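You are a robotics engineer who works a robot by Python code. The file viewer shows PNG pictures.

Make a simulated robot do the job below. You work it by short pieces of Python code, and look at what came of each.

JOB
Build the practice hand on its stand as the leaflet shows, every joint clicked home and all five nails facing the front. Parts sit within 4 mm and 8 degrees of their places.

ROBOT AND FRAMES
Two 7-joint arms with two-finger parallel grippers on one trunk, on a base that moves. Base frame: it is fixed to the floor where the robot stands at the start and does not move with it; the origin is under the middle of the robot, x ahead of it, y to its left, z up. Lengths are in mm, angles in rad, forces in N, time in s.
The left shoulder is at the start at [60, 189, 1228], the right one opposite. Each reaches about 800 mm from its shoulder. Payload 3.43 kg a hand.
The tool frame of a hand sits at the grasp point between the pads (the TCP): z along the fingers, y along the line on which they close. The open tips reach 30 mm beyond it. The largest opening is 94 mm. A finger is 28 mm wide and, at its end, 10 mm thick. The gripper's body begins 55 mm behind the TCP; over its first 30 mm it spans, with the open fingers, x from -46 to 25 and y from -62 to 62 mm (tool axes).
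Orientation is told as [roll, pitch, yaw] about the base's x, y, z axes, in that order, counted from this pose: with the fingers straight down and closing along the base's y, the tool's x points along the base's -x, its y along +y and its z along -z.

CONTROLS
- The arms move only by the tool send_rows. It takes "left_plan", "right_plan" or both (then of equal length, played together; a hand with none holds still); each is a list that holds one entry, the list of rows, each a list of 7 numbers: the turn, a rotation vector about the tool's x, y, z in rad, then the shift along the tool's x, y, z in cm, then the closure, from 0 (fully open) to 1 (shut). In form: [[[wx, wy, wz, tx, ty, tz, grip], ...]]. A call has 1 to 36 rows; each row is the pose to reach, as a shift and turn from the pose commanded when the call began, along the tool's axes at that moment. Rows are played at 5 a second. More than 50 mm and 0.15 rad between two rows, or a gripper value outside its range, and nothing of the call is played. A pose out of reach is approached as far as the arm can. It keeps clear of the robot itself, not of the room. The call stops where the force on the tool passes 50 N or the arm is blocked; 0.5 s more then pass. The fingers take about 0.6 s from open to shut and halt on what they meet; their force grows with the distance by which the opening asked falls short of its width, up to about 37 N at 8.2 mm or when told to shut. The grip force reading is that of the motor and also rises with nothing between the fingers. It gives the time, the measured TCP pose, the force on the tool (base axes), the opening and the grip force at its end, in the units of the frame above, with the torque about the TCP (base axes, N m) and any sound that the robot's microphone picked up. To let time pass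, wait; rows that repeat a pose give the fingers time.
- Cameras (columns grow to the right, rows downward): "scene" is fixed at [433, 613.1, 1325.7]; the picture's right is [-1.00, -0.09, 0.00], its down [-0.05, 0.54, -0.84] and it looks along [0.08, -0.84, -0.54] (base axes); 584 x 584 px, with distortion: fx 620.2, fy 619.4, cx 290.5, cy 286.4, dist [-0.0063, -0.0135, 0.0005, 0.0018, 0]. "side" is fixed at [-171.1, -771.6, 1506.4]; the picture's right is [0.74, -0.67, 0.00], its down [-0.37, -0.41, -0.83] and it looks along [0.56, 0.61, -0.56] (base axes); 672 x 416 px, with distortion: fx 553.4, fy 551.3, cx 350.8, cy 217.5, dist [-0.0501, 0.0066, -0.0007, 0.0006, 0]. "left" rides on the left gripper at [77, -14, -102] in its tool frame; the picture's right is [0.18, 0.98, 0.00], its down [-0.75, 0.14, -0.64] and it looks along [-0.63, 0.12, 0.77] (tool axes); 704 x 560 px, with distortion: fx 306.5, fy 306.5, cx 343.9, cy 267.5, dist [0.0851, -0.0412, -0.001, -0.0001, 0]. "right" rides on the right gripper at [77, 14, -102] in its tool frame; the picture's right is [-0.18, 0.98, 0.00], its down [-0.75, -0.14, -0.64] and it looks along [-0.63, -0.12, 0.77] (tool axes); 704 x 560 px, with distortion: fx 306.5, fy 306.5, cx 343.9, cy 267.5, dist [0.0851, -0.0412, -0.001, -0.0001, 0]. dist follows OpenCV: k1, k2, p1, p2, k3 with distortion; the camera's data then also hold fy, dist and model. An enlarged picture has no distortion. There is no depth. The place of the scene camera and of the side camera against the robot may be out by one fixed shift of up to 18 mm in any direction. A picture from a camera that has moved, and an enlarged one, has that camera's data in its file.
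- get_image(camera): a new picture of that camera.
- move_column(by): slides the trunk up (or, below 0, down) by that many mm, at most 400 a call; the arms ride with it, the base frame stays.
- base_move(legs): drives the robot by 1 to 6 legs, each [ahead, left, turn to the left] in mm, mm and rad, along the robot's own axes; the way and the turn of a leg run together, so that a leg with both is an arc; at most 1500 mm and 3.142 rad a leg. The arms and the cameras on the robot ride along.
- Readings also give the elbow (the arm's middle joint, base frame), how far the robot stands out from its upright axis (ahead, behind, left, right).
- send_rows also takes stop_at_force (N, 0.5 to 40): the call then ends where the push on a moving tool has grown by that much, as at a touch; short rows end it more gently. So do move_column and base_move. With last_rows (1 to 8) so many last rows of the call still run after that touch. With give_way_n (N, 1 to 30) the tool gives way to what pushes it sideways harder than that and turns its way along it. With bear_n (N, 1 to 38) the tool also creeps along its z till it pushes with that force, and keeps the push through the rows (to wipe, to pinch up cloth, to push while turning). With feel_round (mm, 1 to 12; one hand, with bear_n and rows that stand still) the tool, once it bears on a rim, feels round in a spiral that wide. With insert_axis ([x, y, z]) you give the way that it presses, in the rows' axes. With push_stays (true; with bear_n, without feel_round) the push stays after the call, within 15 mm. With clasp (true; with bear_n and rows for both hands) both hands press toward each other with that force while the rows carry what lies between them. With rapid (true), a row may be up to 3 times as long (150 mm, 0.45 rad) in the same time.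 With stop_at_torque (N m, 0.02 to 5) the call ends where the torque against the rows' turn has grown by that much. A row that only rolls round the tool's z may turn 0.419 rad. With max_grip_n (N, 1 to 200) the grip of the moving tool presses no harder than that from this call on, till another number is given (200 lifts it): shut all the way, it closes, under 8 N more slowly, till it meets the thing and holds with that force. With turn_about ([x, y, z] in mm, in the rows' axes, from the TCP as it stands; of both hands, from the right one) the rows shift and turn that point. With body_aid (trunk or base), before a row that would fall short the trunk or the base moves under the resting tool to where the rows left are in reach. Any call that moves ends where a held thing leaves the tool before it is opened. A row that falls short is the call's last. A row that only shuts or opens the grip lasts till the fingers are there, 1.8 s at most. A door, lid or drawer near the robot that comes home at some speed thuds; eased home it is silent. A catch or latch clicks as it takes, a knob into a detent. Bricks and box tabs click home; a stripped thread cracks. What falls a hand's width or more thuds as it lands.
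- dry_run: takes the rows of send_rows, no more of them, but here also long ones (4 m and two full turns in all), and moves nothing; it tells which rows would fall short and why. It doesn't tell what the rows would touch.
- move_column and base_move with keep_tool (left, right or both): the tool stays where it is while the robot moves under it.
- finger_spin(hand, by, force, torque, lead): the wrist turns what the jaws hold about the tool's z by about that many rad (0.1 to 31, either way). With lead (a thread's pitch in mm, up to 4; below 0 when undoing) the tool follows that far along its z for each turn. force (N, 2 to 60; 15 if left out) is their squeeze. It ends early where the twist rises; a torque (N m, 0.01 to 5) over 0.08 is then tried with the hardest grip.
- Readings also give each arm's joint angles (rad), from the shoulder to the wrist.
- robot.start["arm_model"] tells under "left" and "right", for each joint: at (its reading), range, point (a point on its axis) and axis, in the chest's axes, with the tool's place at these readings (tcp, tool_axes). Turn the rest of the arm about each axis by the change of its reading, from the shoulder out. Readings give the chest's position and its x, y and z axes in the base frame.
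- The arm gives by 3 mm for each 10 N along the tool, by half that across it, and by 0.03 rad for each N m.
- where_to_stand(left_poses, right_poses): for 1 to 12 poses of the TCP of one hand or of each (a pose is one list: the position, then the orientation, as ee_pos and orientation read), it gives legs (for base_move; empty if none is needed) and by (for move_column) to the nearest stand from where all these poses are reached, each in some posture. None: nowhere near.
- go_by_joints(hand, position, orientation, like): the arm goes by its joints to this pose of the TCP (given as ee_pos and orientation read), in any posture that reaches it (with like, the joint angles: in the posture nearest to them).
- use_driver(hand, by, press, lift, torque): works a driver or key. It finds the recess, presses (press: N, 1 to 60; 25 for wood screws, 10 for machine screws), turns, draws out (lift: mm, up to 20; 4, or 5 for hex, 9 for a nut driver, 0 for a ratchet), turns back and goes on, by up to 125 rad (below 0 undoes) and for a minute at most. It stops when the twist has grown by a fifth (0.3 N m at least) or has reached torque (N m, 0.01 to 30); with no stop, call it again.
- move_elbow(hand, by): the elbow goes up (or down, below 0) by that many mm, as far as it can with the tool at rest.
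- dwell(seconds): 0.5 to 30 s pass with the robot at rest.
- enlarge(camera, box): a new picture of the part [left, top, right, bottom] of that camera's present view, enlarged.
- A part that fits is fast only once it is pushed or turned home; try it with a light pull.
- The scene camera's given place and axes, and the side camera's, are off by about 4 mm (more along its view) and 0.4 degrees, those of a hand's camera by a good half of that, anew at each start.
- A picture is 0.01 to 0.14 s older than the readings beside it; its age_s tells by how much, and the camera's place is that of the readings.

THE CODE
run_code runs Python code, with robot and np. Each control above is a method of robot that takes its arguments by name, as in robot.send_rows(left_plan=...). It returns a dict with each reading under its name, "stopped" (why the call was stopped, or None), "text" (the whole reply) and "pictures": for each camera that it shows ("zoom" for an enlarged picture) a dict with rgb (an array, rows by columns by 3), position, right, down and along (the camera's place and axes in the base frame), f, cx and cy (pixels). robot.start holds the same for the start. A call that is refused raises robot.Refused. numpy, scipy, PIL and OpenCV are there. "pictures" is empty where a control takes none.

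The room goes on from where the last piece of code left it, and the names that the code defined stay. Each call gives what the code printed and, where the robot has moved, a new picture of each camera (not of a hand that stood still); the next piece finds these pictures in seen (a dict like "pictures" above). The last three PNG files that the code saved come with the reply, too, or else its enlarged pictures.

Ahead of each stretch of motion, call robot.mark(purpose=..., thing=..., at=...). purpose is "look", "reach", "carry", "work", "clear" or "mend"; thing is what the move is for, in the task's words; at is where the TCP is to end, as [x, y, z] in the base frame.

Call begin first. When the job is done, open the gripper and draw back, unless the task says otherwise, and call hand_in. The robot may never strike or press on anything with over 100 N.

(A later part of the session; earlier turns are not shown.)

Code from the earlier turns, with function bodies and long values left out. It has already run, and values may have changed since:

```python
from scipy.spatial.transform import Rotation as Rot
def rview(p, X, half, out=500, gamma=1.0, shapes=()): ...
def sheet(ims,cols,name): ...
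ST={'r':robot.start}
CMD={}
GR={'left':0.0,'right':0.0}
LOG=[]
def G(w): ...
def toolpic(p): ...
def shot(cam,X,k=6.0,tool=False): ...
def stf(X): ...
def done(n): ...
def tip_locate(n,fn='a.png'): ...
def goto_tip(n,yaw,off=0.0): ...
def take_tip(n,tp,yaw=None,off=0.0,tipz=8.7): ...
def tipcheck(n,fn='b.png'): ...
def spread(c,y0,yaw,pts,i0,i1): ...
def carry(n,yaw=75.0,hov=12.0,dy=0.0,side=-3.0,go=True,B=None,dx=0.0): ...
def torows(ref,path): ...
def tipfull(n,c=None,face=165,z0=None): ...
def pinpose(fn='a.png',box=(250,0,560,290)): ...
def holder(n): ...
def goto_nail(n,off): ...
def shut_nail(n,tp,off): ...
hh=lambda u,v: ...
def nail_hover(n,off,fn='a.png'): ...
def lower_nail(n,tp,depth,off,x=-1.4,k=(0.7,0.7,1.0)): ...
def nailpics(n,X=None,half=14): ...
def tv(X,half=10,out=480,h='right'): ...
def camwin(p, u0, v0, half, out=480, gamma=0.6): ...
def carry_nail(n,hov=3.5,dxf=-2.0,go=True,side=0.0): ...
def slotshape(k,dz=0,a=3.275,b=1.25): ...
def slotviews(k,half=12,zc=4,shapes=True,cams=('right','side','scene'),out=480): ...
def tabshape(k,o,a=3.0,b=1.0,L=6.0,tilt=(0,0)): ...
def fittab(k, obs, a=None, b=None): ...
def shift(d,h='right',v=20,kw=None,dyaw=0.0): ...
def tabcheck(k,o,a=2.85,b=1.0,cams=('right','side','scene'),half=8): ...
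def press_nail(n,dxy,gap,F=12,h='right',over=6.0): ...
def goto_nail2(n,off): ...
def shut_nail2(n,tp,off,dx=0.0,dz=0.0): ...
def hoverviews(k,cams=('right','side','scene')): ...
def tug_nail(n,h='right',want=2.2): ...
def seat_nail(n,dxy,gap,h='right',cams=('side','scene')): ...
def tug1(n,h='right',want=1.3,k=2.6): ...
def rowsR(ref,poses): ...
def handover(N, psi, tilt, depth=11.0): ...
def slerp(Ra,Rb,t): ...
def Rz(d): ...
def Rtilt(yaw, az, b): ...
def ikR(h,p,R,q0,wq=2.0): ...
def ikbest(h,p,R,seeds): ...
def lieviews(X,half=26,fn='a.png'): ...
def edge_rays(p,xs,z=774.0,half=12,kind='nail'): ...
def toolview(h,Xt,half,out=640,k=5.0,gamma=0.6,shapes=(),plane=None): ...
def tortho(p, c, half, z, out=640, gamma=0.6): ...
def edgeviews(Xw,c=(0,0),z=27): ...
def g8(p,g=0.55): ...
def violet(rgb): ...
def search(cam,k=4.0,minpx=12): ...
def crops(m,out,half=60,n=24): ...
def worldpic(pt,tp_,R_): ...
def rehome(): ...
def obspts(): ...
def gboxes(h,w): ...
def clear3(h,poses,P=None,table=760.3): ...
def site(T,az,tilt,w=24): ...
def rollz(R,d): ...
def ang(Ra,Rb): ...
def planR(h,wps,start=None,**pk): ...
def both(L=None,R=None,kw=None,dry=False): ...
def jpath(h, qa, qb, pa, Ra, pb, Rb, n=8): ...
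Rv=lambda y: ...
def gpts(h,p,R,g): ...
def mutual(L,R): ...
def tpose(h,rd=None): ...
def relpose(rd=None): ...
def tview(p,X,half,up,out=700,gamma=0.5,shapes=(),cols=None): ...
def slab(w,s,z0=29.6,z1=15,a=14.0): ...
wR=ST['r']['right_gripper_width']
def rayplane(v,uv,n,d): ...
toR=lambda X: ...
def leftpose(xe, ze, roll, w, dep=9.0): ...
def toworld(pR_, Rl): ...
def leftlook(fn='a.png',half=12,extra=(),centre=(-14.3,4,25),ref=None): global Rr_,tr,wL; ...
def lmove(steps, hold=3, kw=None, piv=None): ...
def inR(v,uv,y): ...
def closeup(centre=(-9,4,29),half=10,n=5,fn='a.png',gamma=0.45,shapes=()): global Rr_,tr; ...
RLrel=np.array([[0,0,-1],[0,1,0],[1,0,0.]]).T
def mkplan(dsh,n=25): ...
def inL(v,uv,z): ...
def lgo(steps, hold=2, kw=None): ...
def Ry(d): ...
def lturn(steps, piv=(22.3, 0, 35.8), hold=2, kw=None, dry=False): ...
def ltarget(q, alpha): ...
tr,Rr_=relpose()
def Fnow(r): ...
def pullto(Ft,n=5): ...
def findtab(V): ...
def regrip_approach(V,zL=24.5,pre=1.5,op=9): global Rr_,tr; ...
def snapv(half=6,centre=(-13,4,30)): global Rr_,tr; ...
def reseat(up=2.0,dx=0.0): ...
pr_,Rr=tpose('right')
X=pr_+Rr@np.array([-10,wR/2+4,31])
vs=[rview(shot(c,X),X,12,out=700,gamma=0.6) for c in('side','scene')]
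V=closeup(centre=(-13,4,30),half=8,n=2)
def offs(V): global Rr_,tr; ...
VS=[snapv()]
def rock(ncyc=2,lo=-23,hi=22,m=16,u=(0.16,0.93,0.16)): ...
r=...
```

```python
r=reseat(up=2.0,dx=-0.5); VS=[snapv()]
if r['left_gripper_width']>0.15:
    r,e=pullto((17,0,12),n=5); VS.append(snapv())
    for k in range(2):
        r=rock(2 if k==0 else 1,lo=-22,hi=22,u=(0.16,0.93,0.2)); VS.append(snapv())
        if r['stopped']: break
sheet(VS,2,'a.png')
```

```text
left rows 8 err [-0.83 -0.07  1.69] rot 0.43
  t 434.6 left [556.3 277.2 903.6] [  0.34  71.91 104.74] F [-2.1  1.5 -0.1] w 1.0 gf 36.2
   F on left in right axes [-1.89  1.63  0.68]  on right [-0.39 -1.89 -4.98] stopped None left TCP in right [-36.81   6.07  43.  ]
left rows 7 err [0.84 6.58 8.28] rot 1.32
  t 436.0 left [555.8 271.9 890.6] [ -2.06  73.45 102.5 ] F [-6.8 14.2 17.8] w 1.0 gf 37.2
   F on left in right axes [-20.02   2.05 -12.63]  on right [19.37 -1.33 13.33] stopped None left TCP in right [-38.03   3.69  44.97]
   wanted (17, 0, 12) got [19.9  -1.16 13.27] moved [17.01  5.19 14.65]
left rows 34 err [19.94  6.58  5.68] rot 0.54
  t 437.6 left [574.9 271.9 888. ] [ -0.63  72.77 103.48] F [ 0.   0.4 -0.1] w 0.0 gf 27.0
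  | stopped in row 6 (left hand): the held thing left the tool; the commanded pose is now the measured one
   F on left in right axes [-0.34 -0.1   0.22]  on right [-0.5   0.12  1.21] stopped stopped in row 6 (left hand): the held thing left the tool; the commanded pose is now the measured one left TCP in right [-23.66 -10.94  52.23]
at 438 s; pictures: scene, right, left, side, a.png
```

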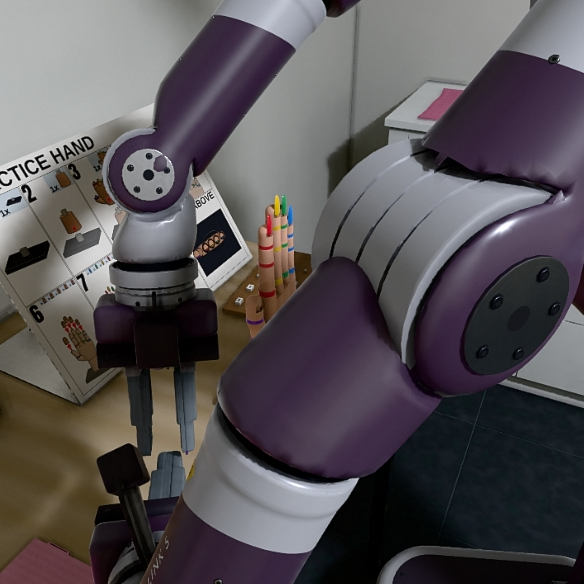

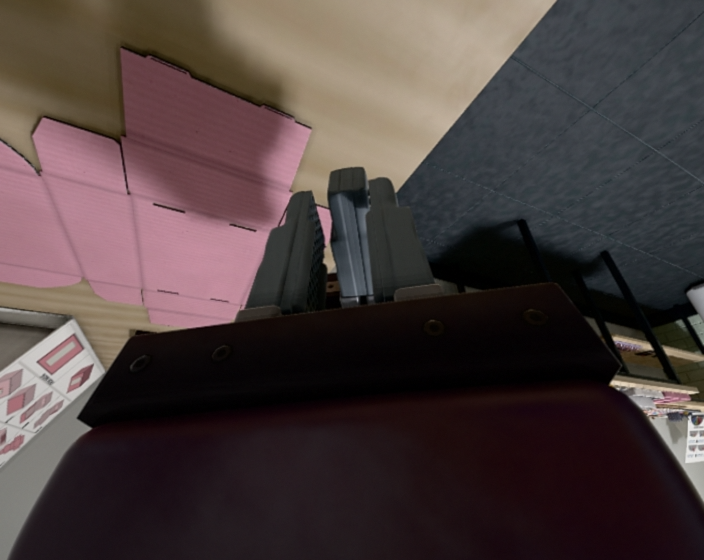

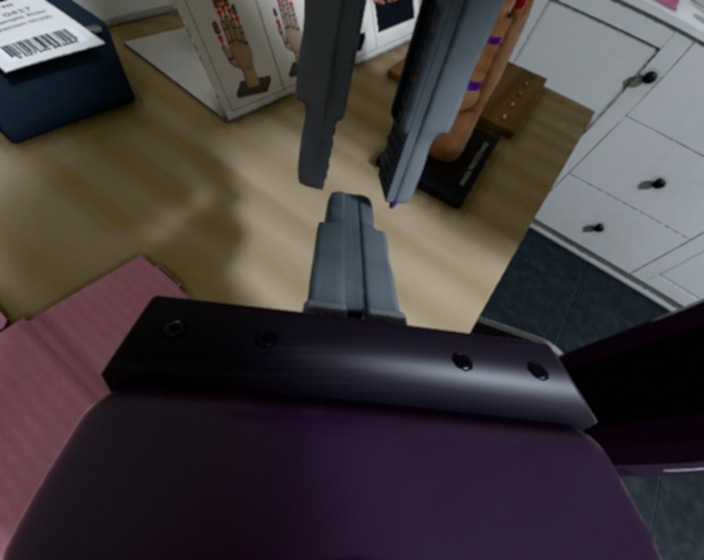

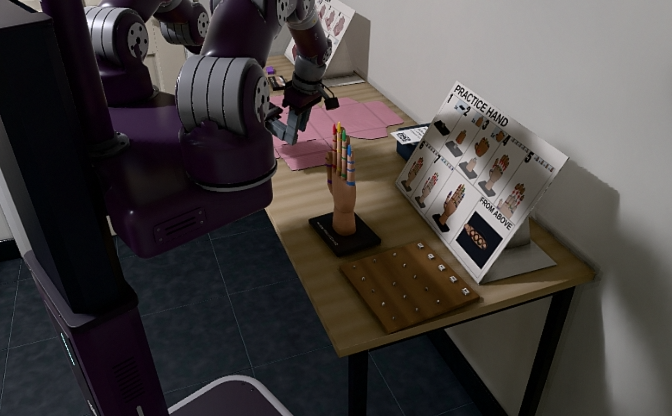

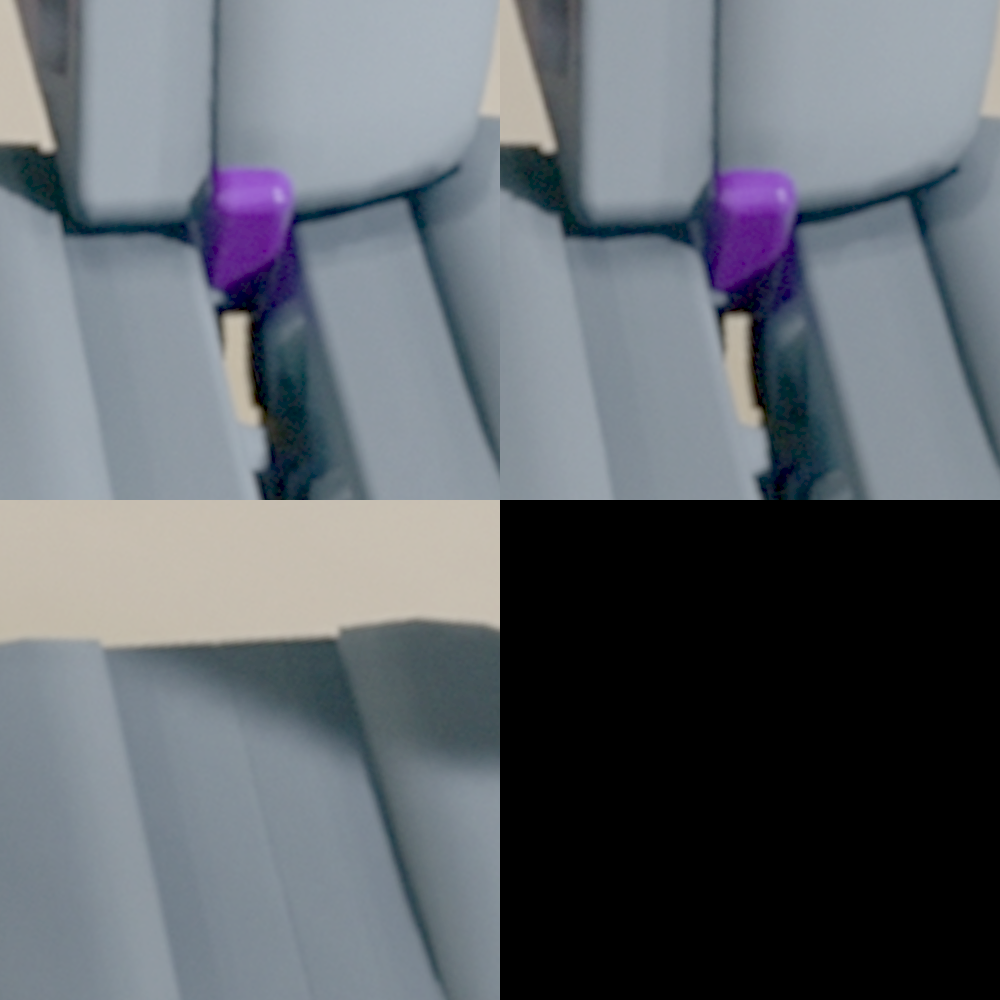

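```python
V=closeup(centre=(-11,4,30),half=9,n=2,fn='b.png')
r=regrip_approach(V,zL=25,pre=1.5)
V=closeup(centre=(-13,4,30),half=8,n=2); o=offs(V); print(o,Fnow(r))
```

```text
cam in right tool [-128.15  -19.35  -25.11]
(np.float64(552.580586080586), np.int64(661)) [19.32 15.54 11.34]
move [-13.66  15.64  -8.12]
left rows 7 err [-0.09 -0.47  0.6 ] rot 0.33
  t 439.1 left [557.1 277.1 900.9] [ -0.29  72.54 103.59] F [-1.2  0.7 -2.5] w 9.8 gf 0.7
   F on left in right axes [-0.18  1.08  2.64]  on right [-1.04 -1.55 -1.81] stopped None left TCP in right [-36.78   3.6   44.41]
cam in right tool [-141.11   -5.34  -32.99]
[11.59 -1.05 23.9 ] [-0.43 -1.31 -2.22]
at 439 s; pictures: scene, left, side, b.png, a.png
```

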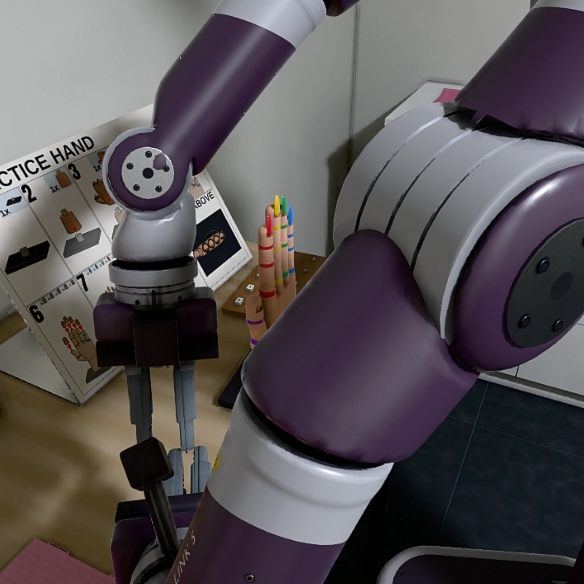

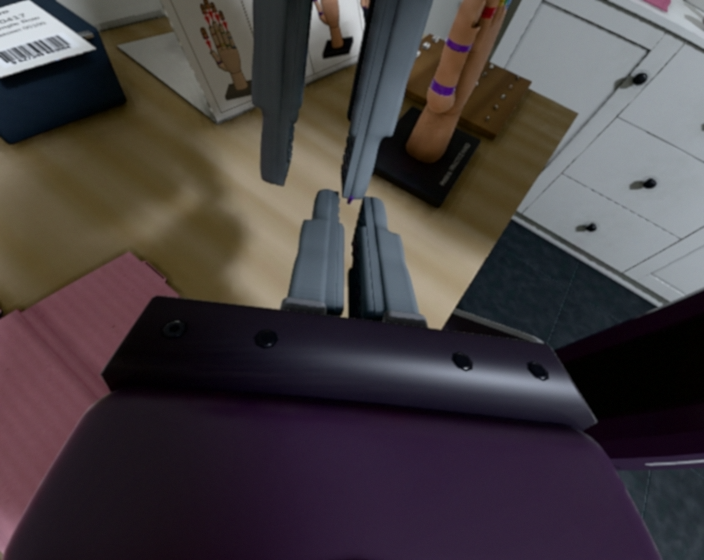

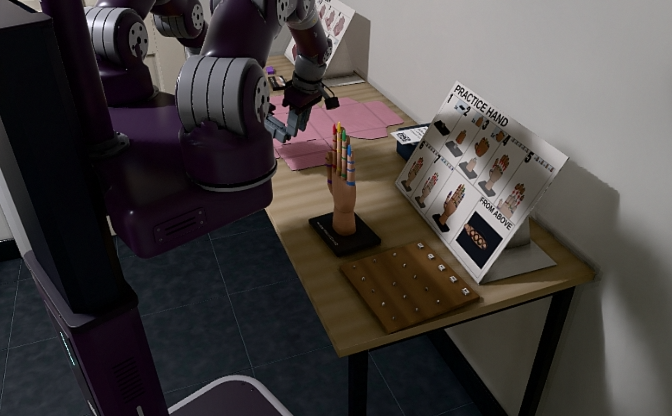

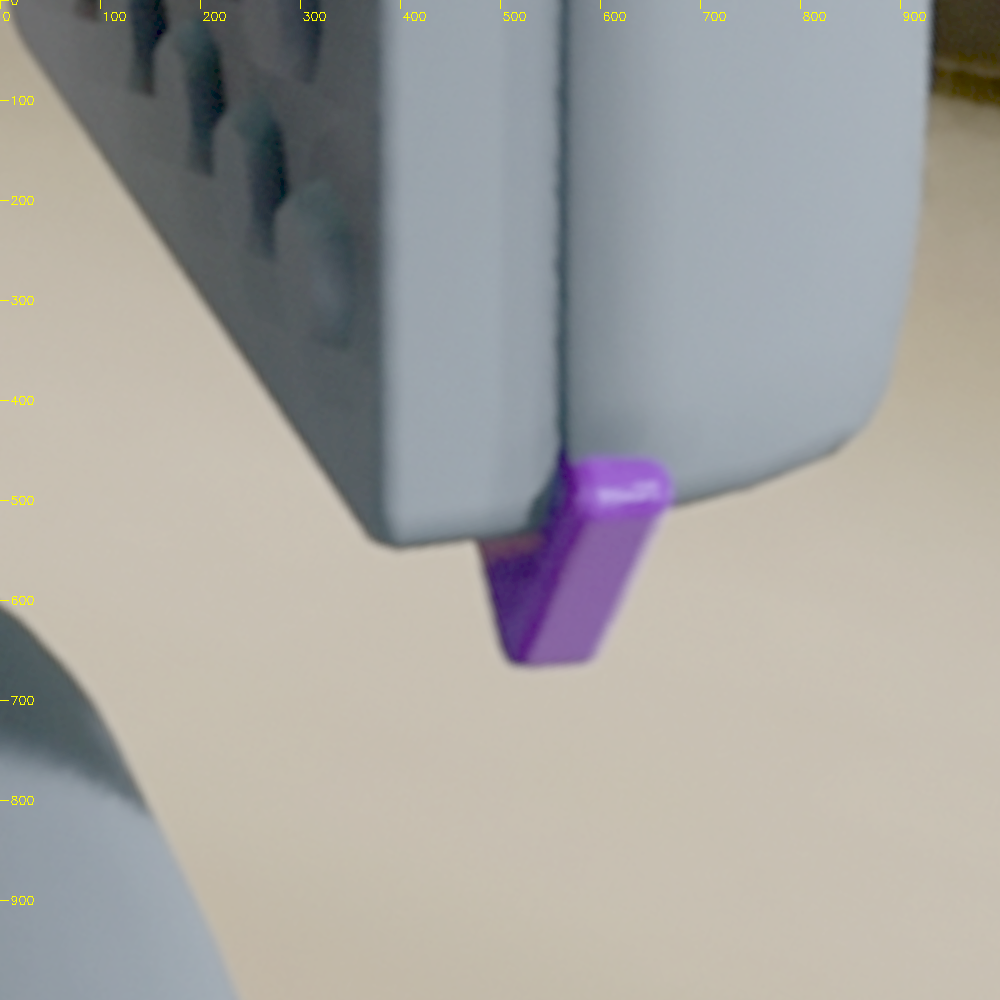

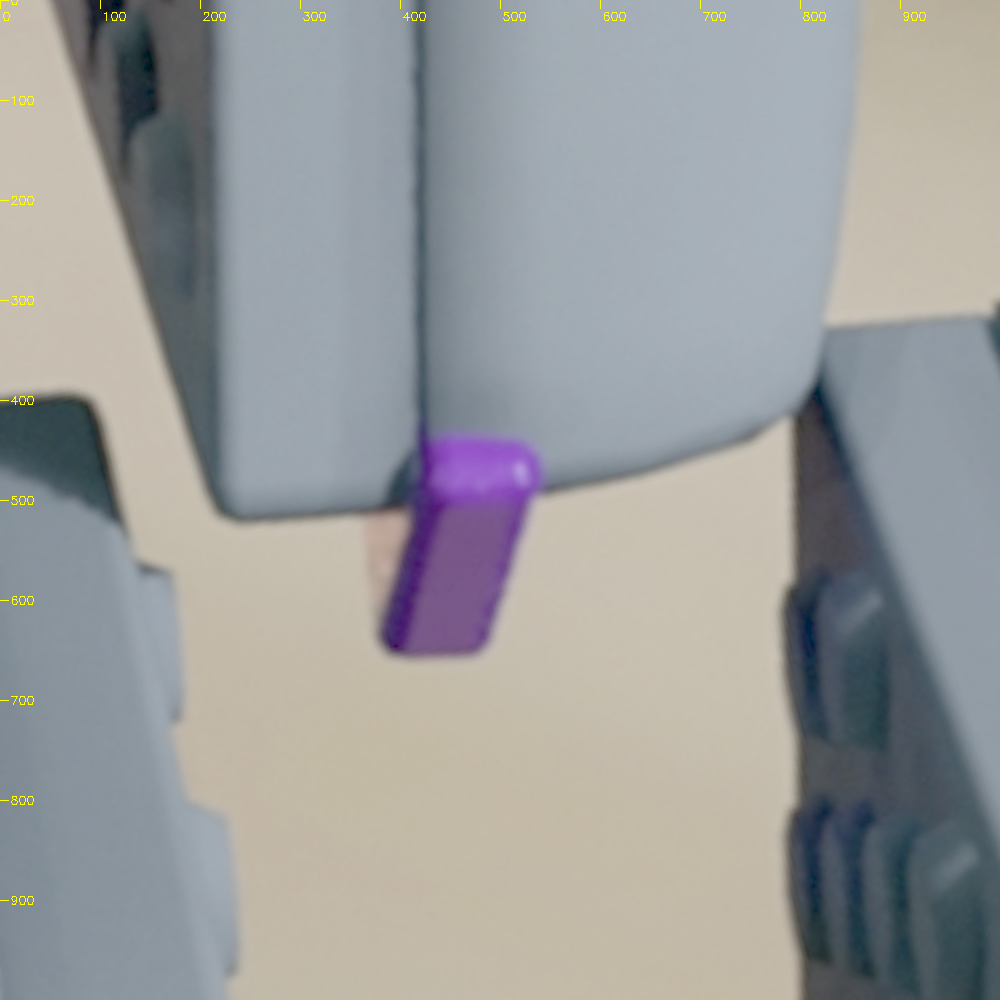

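```python
r=lgo([(0,-0.8,0),(0,-0.8,0,1.0)],hold=1,kw=dict(max_grip_n=200)); VS=[snapv()]
def session(Ft=(11,0,10),n=2,lo=-24,hi=24,m=14):
    F0=Fnow(ST['r']); r,e=pullto(Ft,n=4)
    if r['stopped']: return r
    for k in range(n):
        r=rock(2,lo=lo,hi=hi,m=m,u=(0.16,0.93,0.17)); VS.append(snapv())
        if r['stopped'] or np.linalg.norm(Fnow(r)-Ft)>4.5: break
    return r
if r['left_gripper_width']>0.15:
    r=session()
    if not r['stopped'] and np.linalg.norm(Fnow(r))>11:
        r=reseat(up=2.0,dx=-0.3); VS.append(snapv())
        if r['left_gripper_width']>0.15: r=session()
sheet(VS,3,'a.png')
```

```text
left rows 3 err [ 0.04 -0.18 -0.4 ] rot 0.48
  t 440.0 left [558.  277.6 899.9] [ -0.4   72.59 103.25] F [-1.7 -2.5  0.2] w 0.7 gf 37.1
   F on left in right axes [ 1.78  2.29 -0.89]  on right [-1.36 -2.65 -2.39] stopped None left TCP in right [-36.32   2.99  45.39]
left rows 6 err [1.09 5.11 3.65] rot 0.84
  t 441.3 left [556.2 274.2 889.6] [ -1.38  73.57 102.62] F [-3.2  5.  15.1] w 0.8 gf 37.5
   F on left in right axes [ -9.84   1.13 -12.85]  on right [ 9.71 -1.09 13.52] stopped None left TCP in right [-36.08   3.87  46.05]
   wanted (11, 0, 10) got [10.14 -0.5  12.59] moved [12.09  5.01 10.87]
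left rows 30 err [0.59 4.21 4.75] rot 0.82
  t 447.4 left [555.7 273.3 890.7] [ -1.78  73.51 102.33] F [-2.2  8.3 12.3] w 0.7 gf 37.4
   F on left in right axes [-11.82  -0.6   -9.22]  on right [11.29  0.59 10.95] stopped None left TCP in right [-35.02   3.29  45.7 ]
   F [10.99  1.06 10.64]
left rows 30 err [0.69 2.81 5.35] rot 0.82
  t 453.5 left [555.8 271.9 891.3] [ -1.78  73.51 102.33] F [-2.   9.1 12. ] w 0.7 gf 36.9
   F on left in right axes [-12.35  -1.03  -8.79]  on right [11.72 -0.06  8.19] stopped None left TCP in right [-34.17   3.5   44.66]
   F [11.78  0.68  8.91]
left rows 8 err [-0.32 -1.34 -0.92] rot 0.43
  t 455.6 left [556.5 275.  898.9] [ -0.86  72.54 102.9 ] F [ 0.8  0.5 -0.3] w 0.7 gf 37.2
   F on left in right axes [-0.15 -0.89  0.41]  on right [ 0.66 -0.75 -2.6 ] stopped None left TCP in right [-34.98   3.95  44.61]
left rows 6 err [0.97 2.91 6.58] rot 0.93
  t 456.9 left [556.3 272.  892.3] [ -1.66  73.63 102.27] F [-3.9  6.3 14.1] w 0.7 gf 36.9
   F on left in right axes [-10.92   1.44 -11.51]  on right [10.88 -1.48 12.05] stopped None left TCP in right [-35.14   4.26  43.23]
   wanted (11, 0, 10) got [11.39 -1.47 11.73] moved [11.03  3.32 10.99]
left rows 30 err [0.97 2.71 6.08] rot 0.71
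  t 463.5 left [556.3 271.8 891.8] [ -1.72  73.4  102.44] F [-2.4  5.8 13.2] w 0.6 gf 37.3
   F on left in right axes [ -9.8    0.16 -10.85]  on right [ 9.69  0.77 10.31] stopped None left TCP in right [-33.96   3.13  43.85]
   F [10.56 -2.48 10.26]
left rows 30 err [-0.33  2.91  5.28] rot 0.63
  t 469.6 left [555. 272. 891.] [ -1.49  73.34 102.56] F [-1.2  5.  11.5] w 0.6 gf 37.0
   F on left in right axes [-8.3  -0.65 -9.46]  on right [7.75 0.49 9.63] stopped None left TCP in right [-33.36   3.93  45.32]
   F [7.89 0.62 9.02]
at 470 s; pictures: scene, right, left, side, a.png
```

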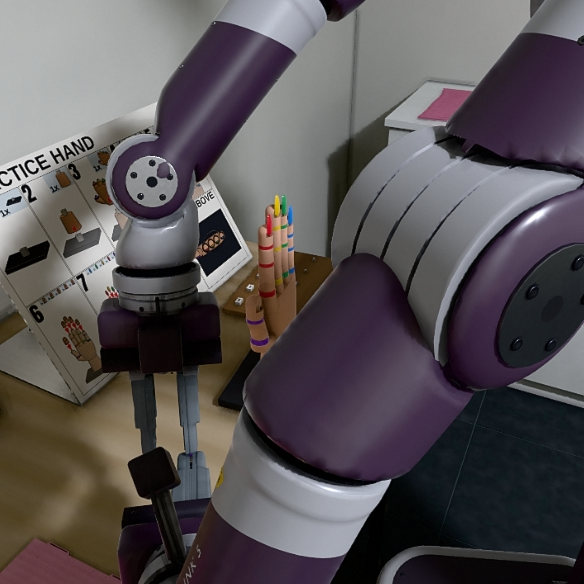

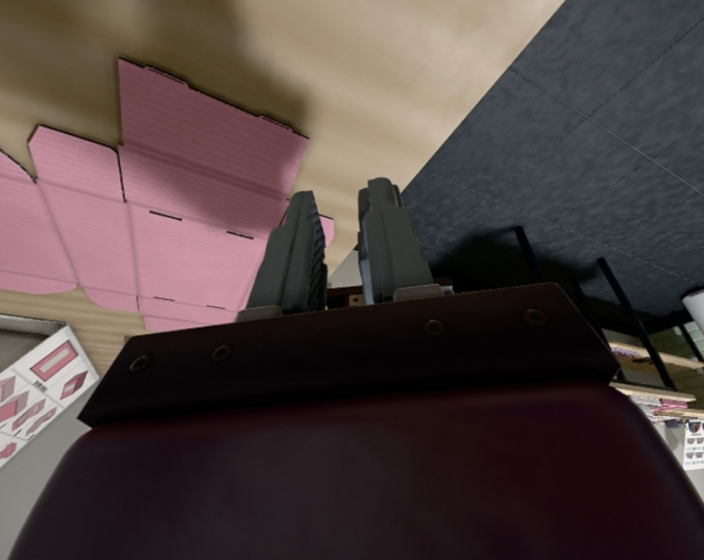

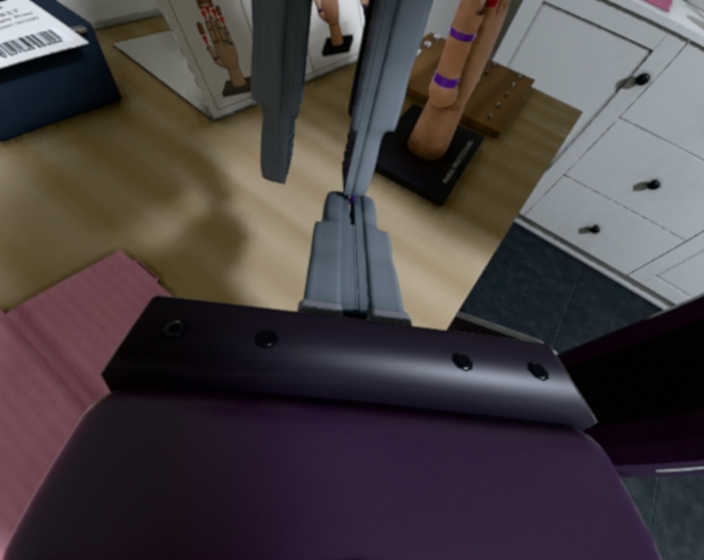

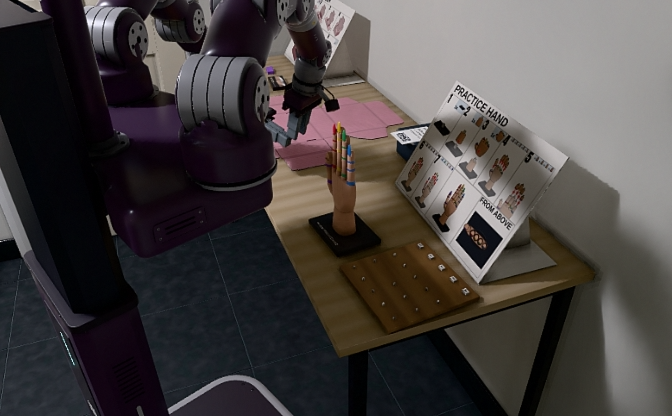

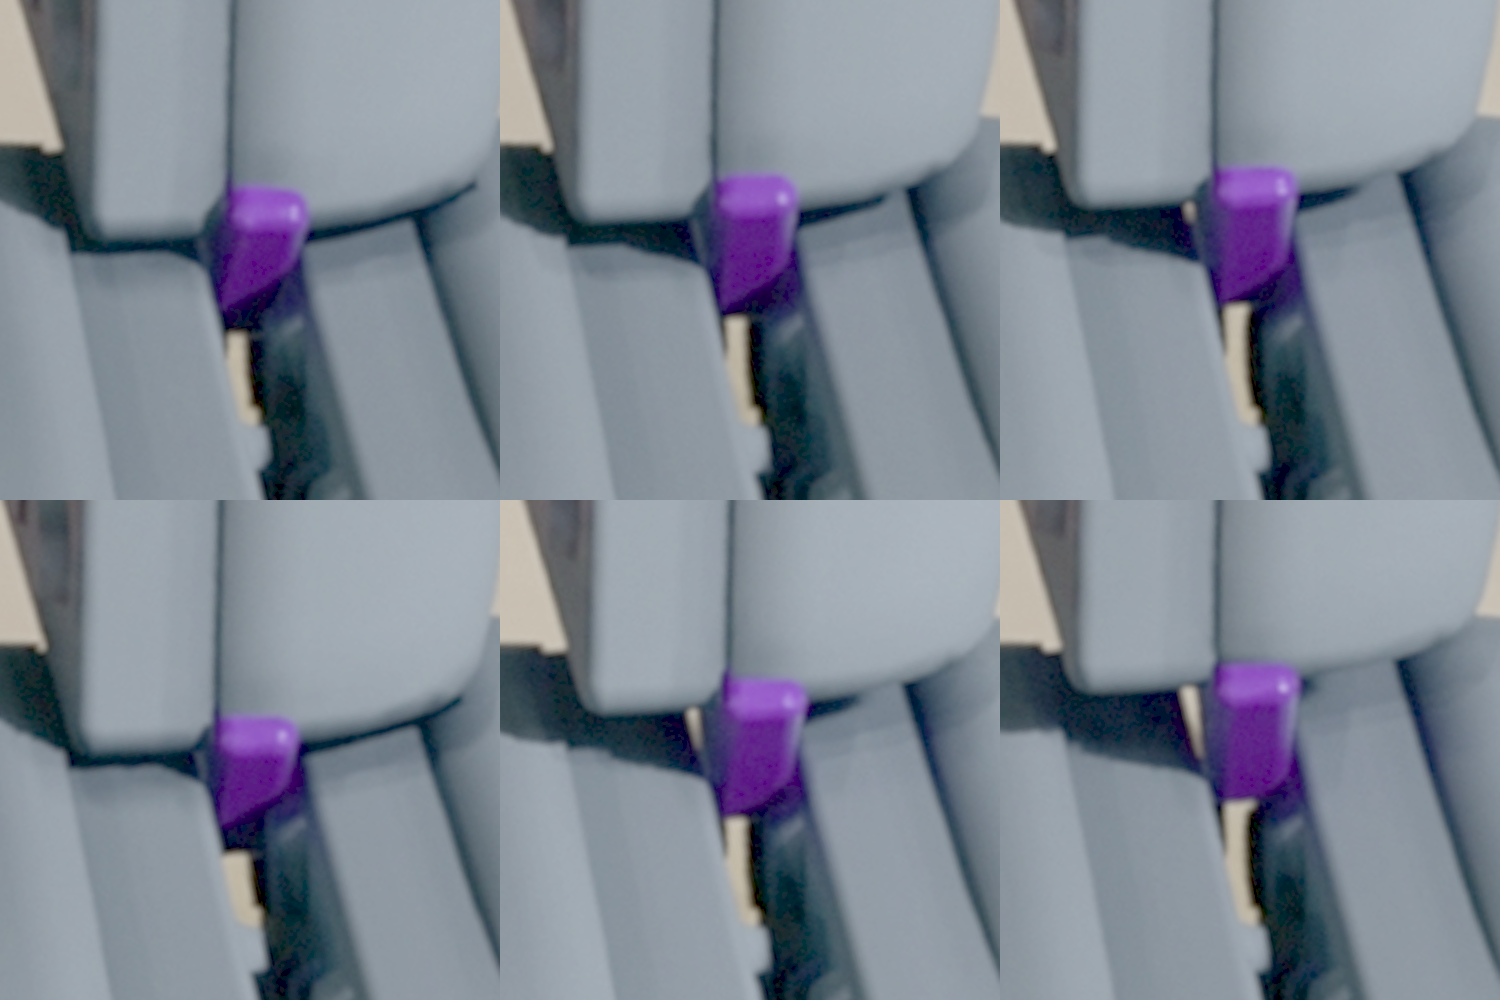

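```python
r=reseat(up=2.5,dx=-1.5); VS=[snapv()]
if r['left_gripper_width']>0.15:
    r,e=pullto((7,0,6),n=3)
    u=np.array([0.16,0.93,0.18])
    for y,n in[(-35,6),(70,10),(-70,10),(70,10),(-35,5)]:
        r=lgo([tuple(u*y*(1-np.cos(np.pi*i/n))/2) for i in range(1,n+1)],hold=1); VS.append(snapv()); print('   F',Fnow(r),r['right_gripper_width'])
        if r['stopped']: CMD['left']=tpose('left'); break
sheet(VS,3,'a.png')
```

```text
left rows 8 err [ 1.05  0.8  -1.52] rot 0.26
  t 471.6 left [558.  275.1 897.6] [ -0.69  72.65 103.19] F [ 0.  -0.2  0.4] w 0.9 gf 37.1
   F on left in right axes [ 0.06  0.04 -0.44]  on right [ 0.17 -0.25 -0.36] stopped None left TCP in right [-33.4    3.45  45.34]
left rows 5 err [-0.42  2.89  3.03] rot 0.47
  t 472.7 left [555.8 272.3 894.1] [ -1.32  73.17 102.67] F [-1.   4.4  8. ] w 0.9 gf 36.7
   F on left in right axes [-6.68 -0.55 -6.28]  on right [7.25 0.76 7.56] stopped None left TCP in right [-34.06   5.17  44.98]
   wanted (7, 0, 6) got [7.21 0.39 7.7 ] moved [7.02 1.97 6.02]
left rows 7 err [-11.55  -2.23  -0.2 ] rot 2.67
  t 474.2 left [575.3 278.6 898.7] [  0.57  73.57 102.1 ] F [-35.8  -5.3   9.6] w 1.0 gf 37.1
   F on left in right axes [ -7.23  34.93 -11.39]  on right [  7.3  -36.58  10.37] stopped None left TCP in right [-33.68   1.52  46.2 ]
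   F [  7.26 -35.76  10.88] 19.0
left rows 11 err [12.12  7.82  4.97] rot 2.23
  t 476.6 left [537.7 265.8 888.2] [ -2.58  72.88 103.76] F [33.8 13.9  9.2] w 0.9 gf 37.0
   F on left in right axes [ -6.09 -36.33  -7.97]  on right [ 5.6  36.03  8.54] stopped None left TCP in right [-33.38   7.5   44.52]
   F [ 5.84 36.18  8.25] 28.8
left rows 11 err [-11.35  -2.93   0.9 ] rot 2.49
  t 478.9 left [575.5 277.9 899.8] [  0.4   73.28 102.04] F [-34.7  -3.6   8.7] w 0.9 gf 36.6
   F on left in right axes [-8.36 33.55 -9.86]  on right [  8.53 -33.82   9.2 ] stopped None left TCP in right [-33.26   0.51  44.81]
   F [  8.45 -33.69   9.53] 19.3
left rows 11 err [12.52  8.32  4.77] rot 2.23
  t 481.2 left [538.1 266.3 888. ] [ -2.64  72.82 103.71] F [34.5 12.8  9.9] w 0.9 gf 36.9
   F on left in right axes [ -5.04 -36.63  -9.21]  on right [ 4.72 36.42  8.27] stopped None left TCP in right [-32.9    8.04  45.54]
   F [ 4.88 36.53  8.74] 29.6
left rows 6 err [-0.82  2.39  2.33] rot 0.3
  t 482.5 left [555.4 271.8 893.4] [ -0.86  73.05 103.3 ] F [-1.9  4.9  8.4] w 0.8 gf 37.0
   F on left in right axes [-7.49  0.16 -6.48]  on right [8.36 0.41 6.29] stopped None left TCP in right [-33.94   5.19  44.58]
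   F [7.92 0.13 6.39] 24.6
at 483 s; pictures: scene, left, side, a.png
```

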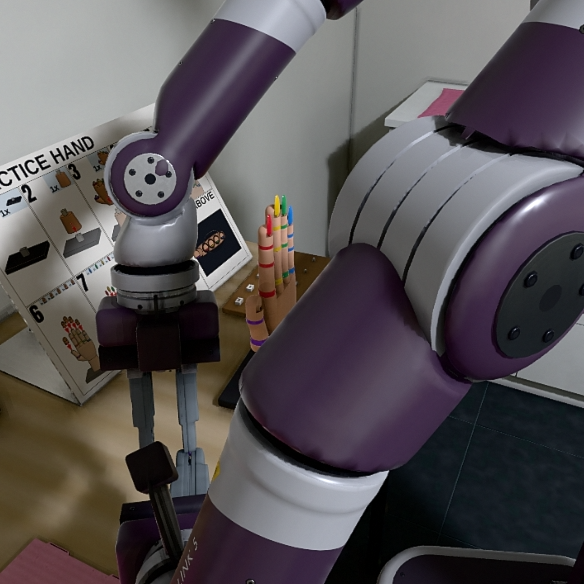

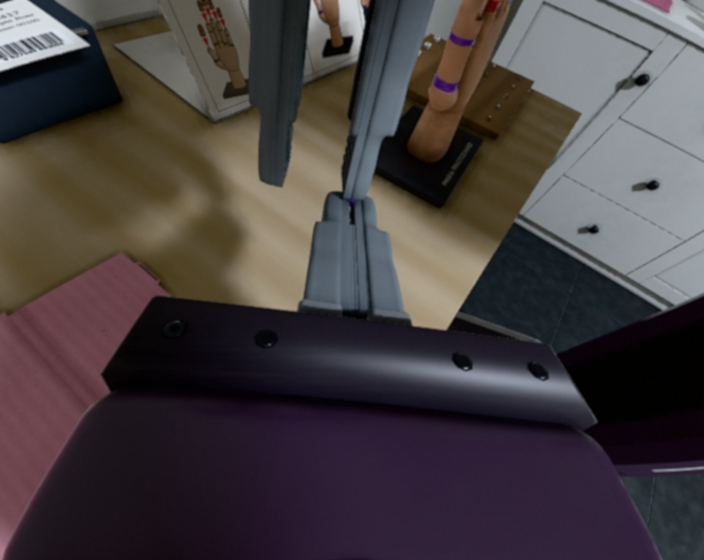

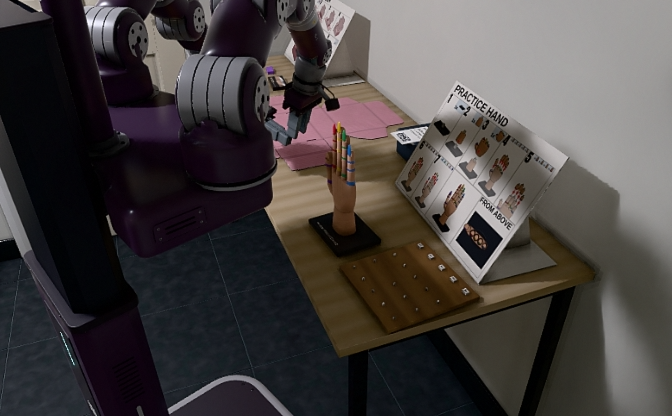

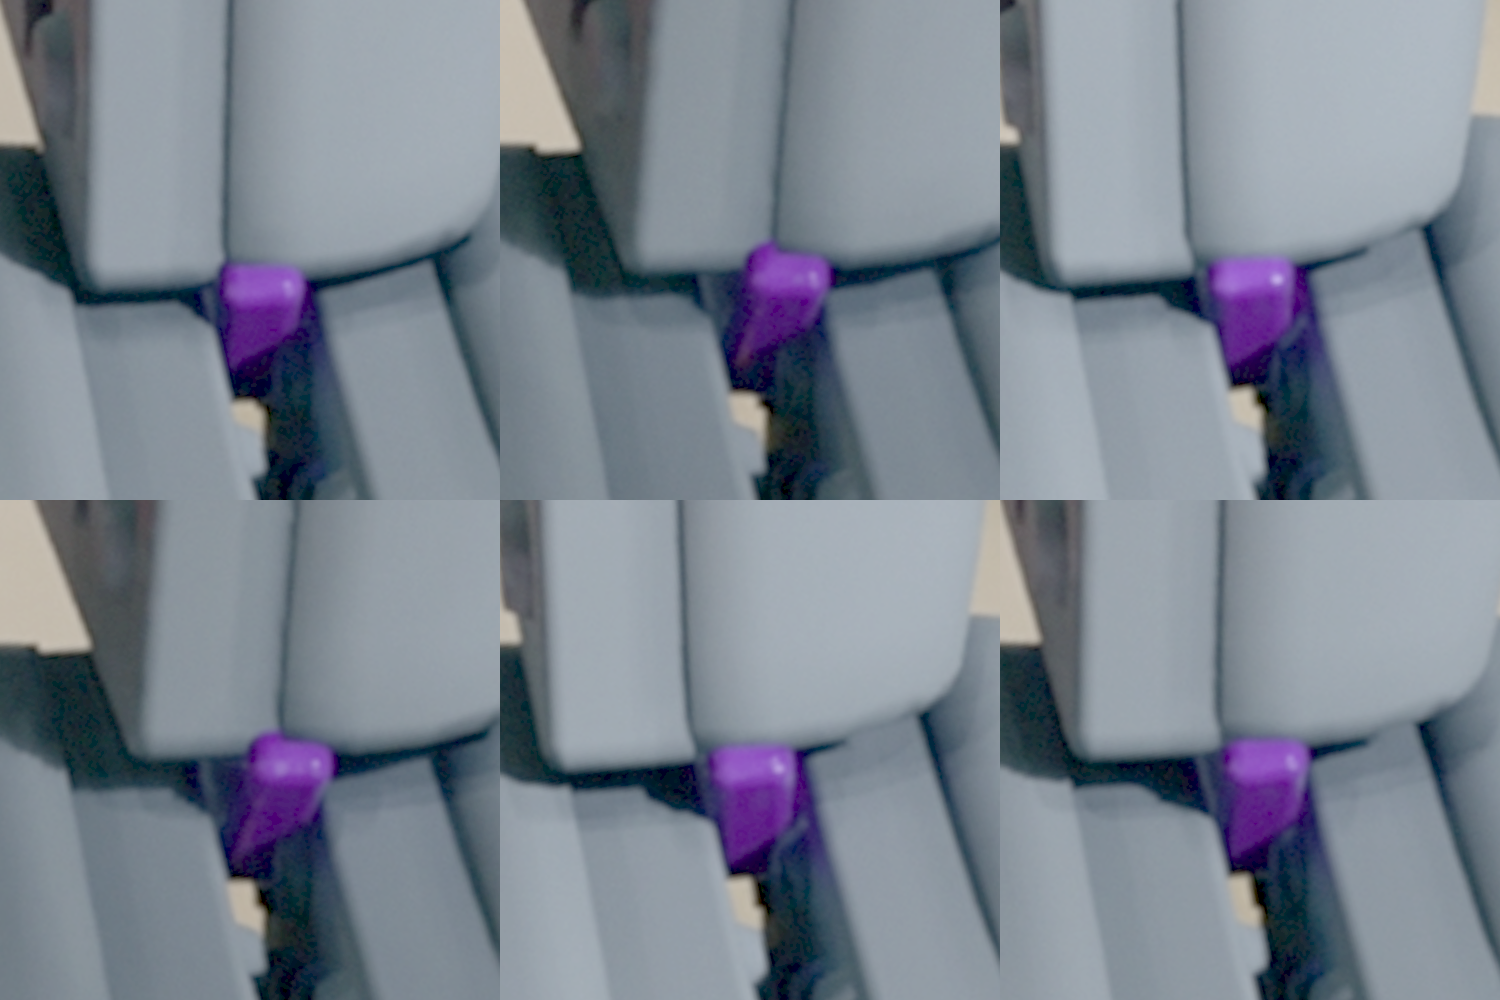

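```python
for rd in LOG[-6:]:
    pr,Rr=tpose('right',rd); pl,Rl=tpose('left',rd)
    print(rd['time'],pr,np.degrees(rd['right_orientation']),{k:v[0] for k,v in clear3('right',[(pr,Rr,G(25))]).items()})
tr,Rr_=relpose(); print(Rot.from_matrix(RLrel.T@Rr_.T).as_rotvec(degrees=True),(-tr)@Rr_-[0,wR/2,0])
print(ST['r']['left_joint angles'],ST['r']['right_joint angles'])
```

```text
472.7 [583.9 232.5 927.6] [ -2.46 -17.3  106.4 ] {'tip': 133.3, 'fing': 139.5, 'body': 118.4, 'box': 178.4, 'wrist': 109.9, 'cam': 48.9}
474.2 [596.7 236.3 933.6] [ -5.84 -17.7  105.6 ] {'tip': 138.1, 'fing': 145.8, 'body': 123.3, 'box': 184.3, 'wrist': 114.5, 'cam': 56.7}
476.6 [570.1 228.6 920.8] [  0.34 -17.13 106.8 ] {'tip': 127.3, 'fing': 133.1, 'body': 113.3, 'box': 172.6, 'wrist': 103.9, 'cam': 38.6}
478.9 [596.1 236.3 933.4] [ -5.73 -17.7  105.83] {'tip': 137.9, 'fing': 145.6, 'body': 123.1, 'box': 184.0, 'wrist': 114.3, 'cam': 56.7}
481.2 [571.2 229.6 921.7] [  0.63 -17.02 106.86] {'tip': 128.1, 'fing': 134.7, 'body': 114.6, 'box': 174.0, 'wrist': 105.8, 'cam': 40.9}
482.5 [583.5 232.3 926.6] [ -2.46 -17.25 106.46] {'tip': 132.3, 'fing': 139.0, 'body': 117.9, 'box': 177.9, 'wrist': 109.1, 'cam': 48.2}
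[-2.15  0.35 -1.54] [-33.94   5.19  44.58]
[0.607, 1.012, 1.105, 0.595, -2.018, -1.445, -2.747] [-0.654, 0.979, 0.497, 0.845, 0.412, 0.709, -1.496]
at 483 s; pictures: none, as the robot has not moved
```

```python
r=reseat(up=2.5,dx=3.5); VS=[]
CMD['right']=tpose('right')
def snapv(half=7,centre=(-12,4,31)):
    global tr,Rr_
    tr,Rr_=relpose(); Tl=tr+Rr_@(np.array(centre)+[0,wR/2,0]); P=toolpic(shot('left',Tl,k=6,tool=True))
    return tview(P,np.array([14.0,0,Tl[2]]),half,np.array([1.0,0,0]),out=500,gamma=0.45)
VS=[snapv()]
BASE={}
def setbase(): BASE['l']=CMD['left']; BASE['r']=CMD['right']
def rockrows(ss,Fy,psi,u=(0.16,0.93,0.18),add=None):
    (pl,Rl),(pr,Rr)=BASE['l'],BASE['r']; c=np.array([-7.5,wR/2+4,31]); L=[];R=[]
    for i,s in enumerate(ss):
        a=np.zeros(3) if add is None else np.array(add)*(i+1)/len(ss)
        L.append((pl+Rr@(np.array(u)*Fy*s+a),Rl,1.0)); R2=Rr@Rz(-psi*s); R.append((pr+Rr@c-R2@c,R2,GR['right']))
    return L,R
def runrock(ss,Fy,psi,**k):
    L,R=rockrows(ss,Fy,psi,**k); r=both(L,R)
    if r['stopped']: CMD['left']=tpose('left'); CMD['right']=tpose('right'); GR['left']=1.0
    else: print('   F',Fnow(r),'Tz',tpose('right')[1].T@np.array(r['right_torque']),'wR',r['right_gripper_width'])
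    return r
if r['left_gripper_width']>0.15:
    r,e=pullto((7,0,7),n=3); setbase()
    for a,b,n in[(0,-1,5),(-1,1,8),(1,-1,8),(-1,1,8),(1,0,4)]:
        r=runrock([a+(b-a)*(1-np.cos(np.pi*i/n))/2 for i in range(1,n+1)]+[b],20,11); VS.append(snapv())
        if r['stopped']: break
sheet(VS,3,'a.png')
```

```text
left rows 8 err [ 0.26  3.97 -0.71] rot 0.67
  t 484.9 left [558.5 274.3 900. ] [ -0.34  72.19 103.42] F [-1.7  6.3 -0.9] w 0.9 gf 36.8
   F on left in right axes [-5.94 -0.01  2.84]  on right [ 5.48  0.63 -5.67] stopped None left TCP in right [-35.16   3.59  44.57]
left rows 5 err [0.29 2.47 3.68] rot 0.26
  t 486.0 left [556.1 272.8 893.9] [ -1.09  72.94 102.9 ] F [-0.1  4.2  7.9] w 0.9 gf 37.0
   F on left in right axes [-6.23 -1.34 -6.28]  on right [4.97 1.5  6.56] stopped None left TCP in right [-33.61   3.94  44.76]
   wanted (7, 0, 7) got [5.24 1.07 7.02] moved [ 2.54  2.79 10.09]
left rows 6 err [-6.32 -0.43  1.41] rot 2.01
right rows 6 err [ 4.87  3.02 -1.21] rot 1.78
  t 487.4 left [566.7 276.7 896.8] [  0.    73.34 102.16] F [-20.4  -1.5   9.2] w 1.3 gf 37.1
  t 487.4 right [589.3 232.7 930.2] [ -0.8  -17.82  94.88] F [18.6  0.8 -8.6] w 22.0 gf 0.0
   F [  3.21 -19.41   8.59] Tz [ 0.7   0.14 -0.08] wR 22.0
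left rows 9 err [7.7  6.07 6.06] rot 1.5
right rows 9 err [-8.11 -2.81 -8.05] rot 1.43
  t 489.3 left [546.3 269.6 891.1] [ -2.18  72.88 103.42] F [16.3  9.   8.6] w 0.5 gf 36.9
  t 489.3 right [577.4 233.4 925.4] [ -4.47 -16.73 117.51] F [-15.8  -8.1  -7.2] w 27.2 gf 10.0
   F [ 2.44 18.71  6.08] Tz [-0.47  0.21 -0.13] wR 27.2
left rows 9 err [-6.32 -1.33  0.91] rot 1.61
right rows 9 err [ 4.57  2.92 -0.61] rot 1.62
  t 491.1 left [566.7 275.8 896.3] [ -0.17  72.99 102.33] F [-17.4  -0.6   5. ] w 0.5 gf 36.9
  t 491.1 right [589.  232.6 930.8] [ -0.57 -17.99  94.65] F [17.5 -0.1 -4.4] w 22.1 gf 0.0
   F [  2.56 -17.37   4.28] Tz [0.56 0.14 0.05] wR 22.1
left rows 9 err [6.8  5.27 4.56] rot 1.39
right rows 9 err [-9.41 -2.31 -8.55] rot 1.86
  t 493.1 left [545.4 268.8 889.6] [ -2.12  72.88 103.36] F [17.1  9.4  9.7] w 0.2 gf 37.2
  t 493.1 right [576.1 233.9 924.9] [ -4.07 -16.84 117.69] F [-17.2 -10.1  -7.5] w 27.2 gf 9.8
   F [ 3.13 20.24  6.62] Tz [-0.49  0.16 -0.18] wR 27.2
left rows 5 err [1.09 1.37 2.68] rot 0.38
right rows 5 err [-1.4 -0.9 -4.3] rot 0.11
  t 494.3 left [556.9 271.7 892.9] [ -0.8   72.99 103.02] F [-0.6  5.2  6.7] w 0.5 gf 36.8
  t 494.3 right [583.9 232.  928.1] [ -2.52 -17.59 106.28] F [ 1.1 -5.1 -6.8] w 24.7 gf 0.1
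   F [6.98 0.84 4.84] Tz [ 0.08  0.27 -0.14] wR 24.7
at 494 s; pictures: scene, side, a.png
```

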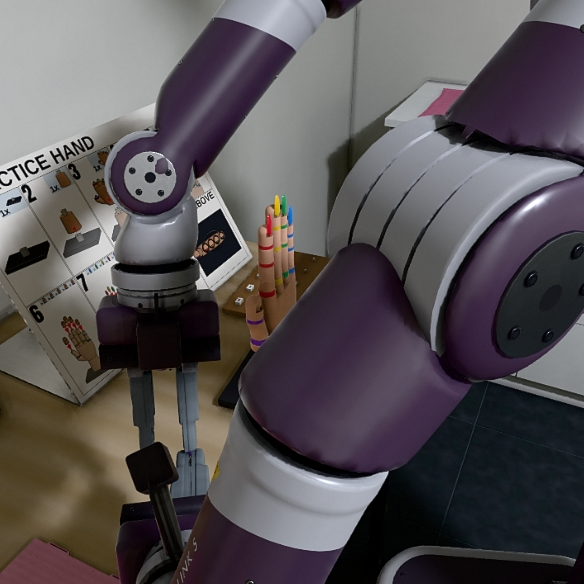

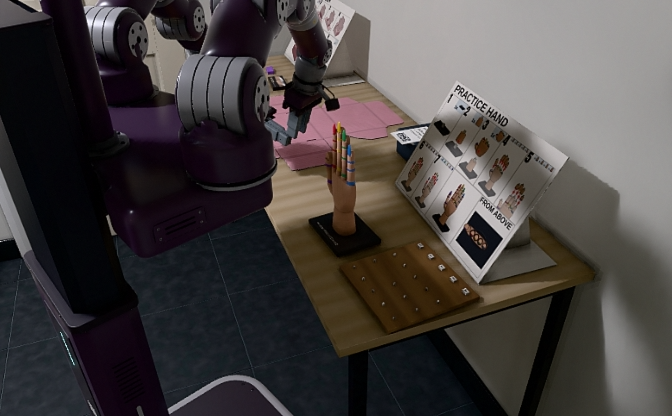

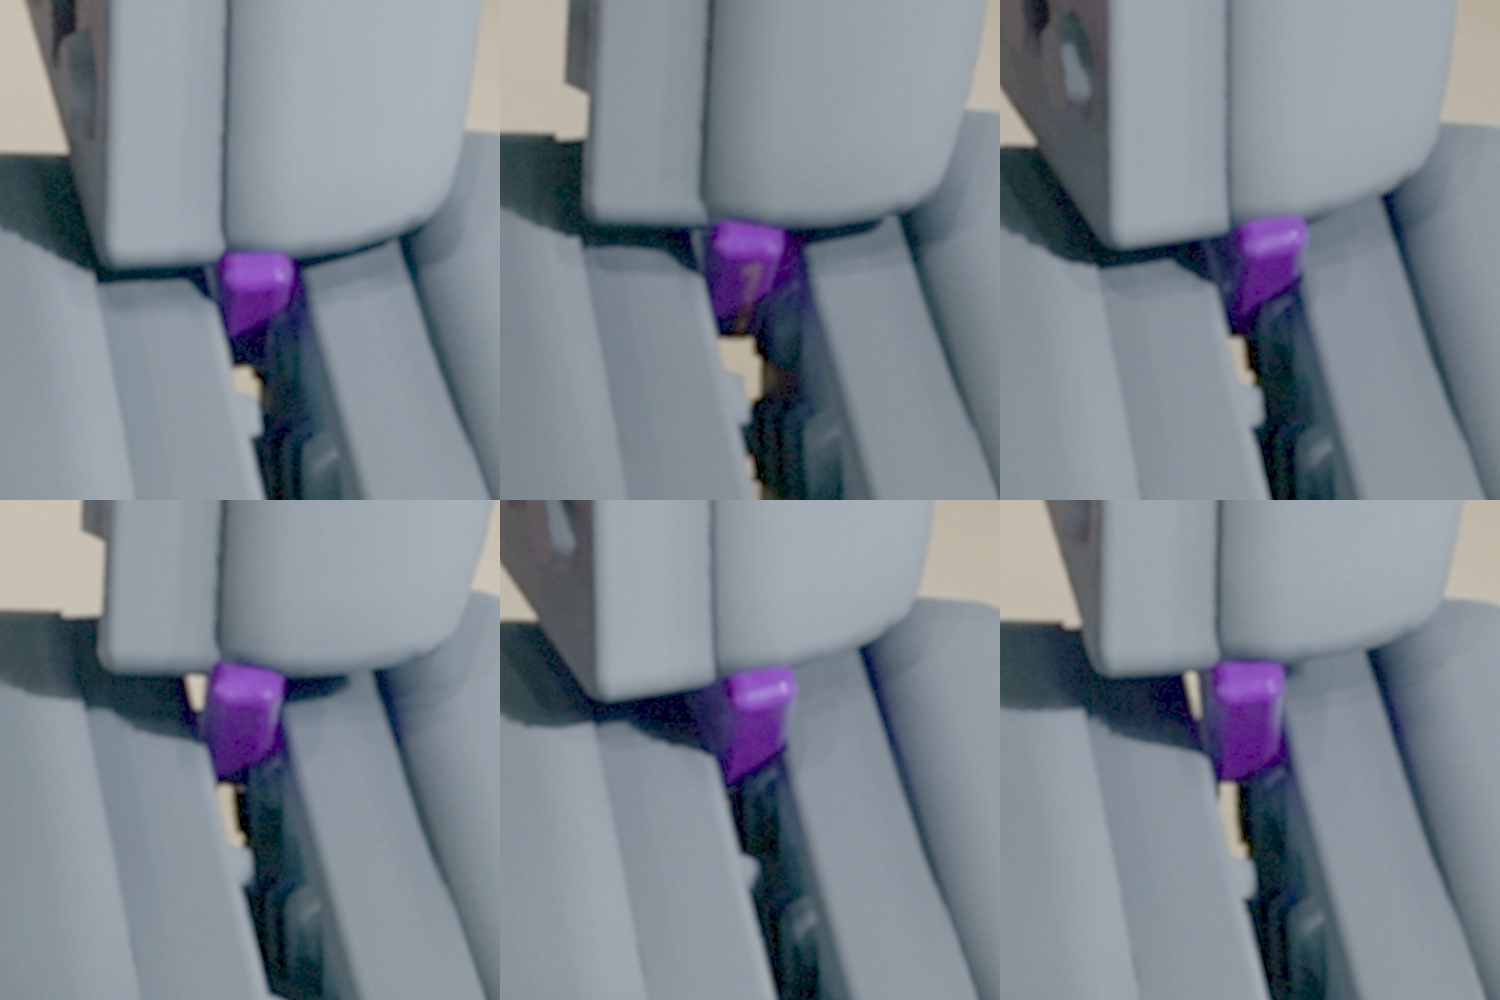

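```python
VS=[snapv()]
for Ft,n in[((-9,0,-10),5),((-14,0,-17),3)]:
    r,e=pullto(Ft,n=n); VS.append(snapv())
    if r['stopped']: break
sheet(VS,3,'a.png')
```

```text
left rows 7 err [ 0.43 -2.92 -3.07] rot 1.08
  t 495.7 left [557.8 279.2 906. ] [  0.17  71.73 104.05] F [  5.1  -7.7 -14.9] w 0.5 gf 36.9
   F on left in right axes [13.27 -2.25 11.24]  on right [-13.72   1.5  -11.25] stopped None left TCP in right [-33.11   4.55  47.84]
   wanted (-9, 0, -10) got [-13.24   2.21 -10.77] moved [-16.1   -5.44 -14.43]
left rows 5 err [ 1.09 -2.89 -4.95] rot 1.54
  t 496.8 left [561.1 279.8 910.2] [  0.34  71.28 104.16] F [  2.3  -5.9 -21.6] w 0.5 gf 37.0
   F on left in right axes [13.22  0.25 18.22]  on right [-13.98  -1.08 -18.22] stopped None left TCP in right [-32.49   3.47  46.54]
   wanted (-14, 0, -17) got [-13.67  -0.19 -18.19] moved [-1.67 -2.95 -5.72]
at 497 s; pictures: scene, right, left, side, a.png
```

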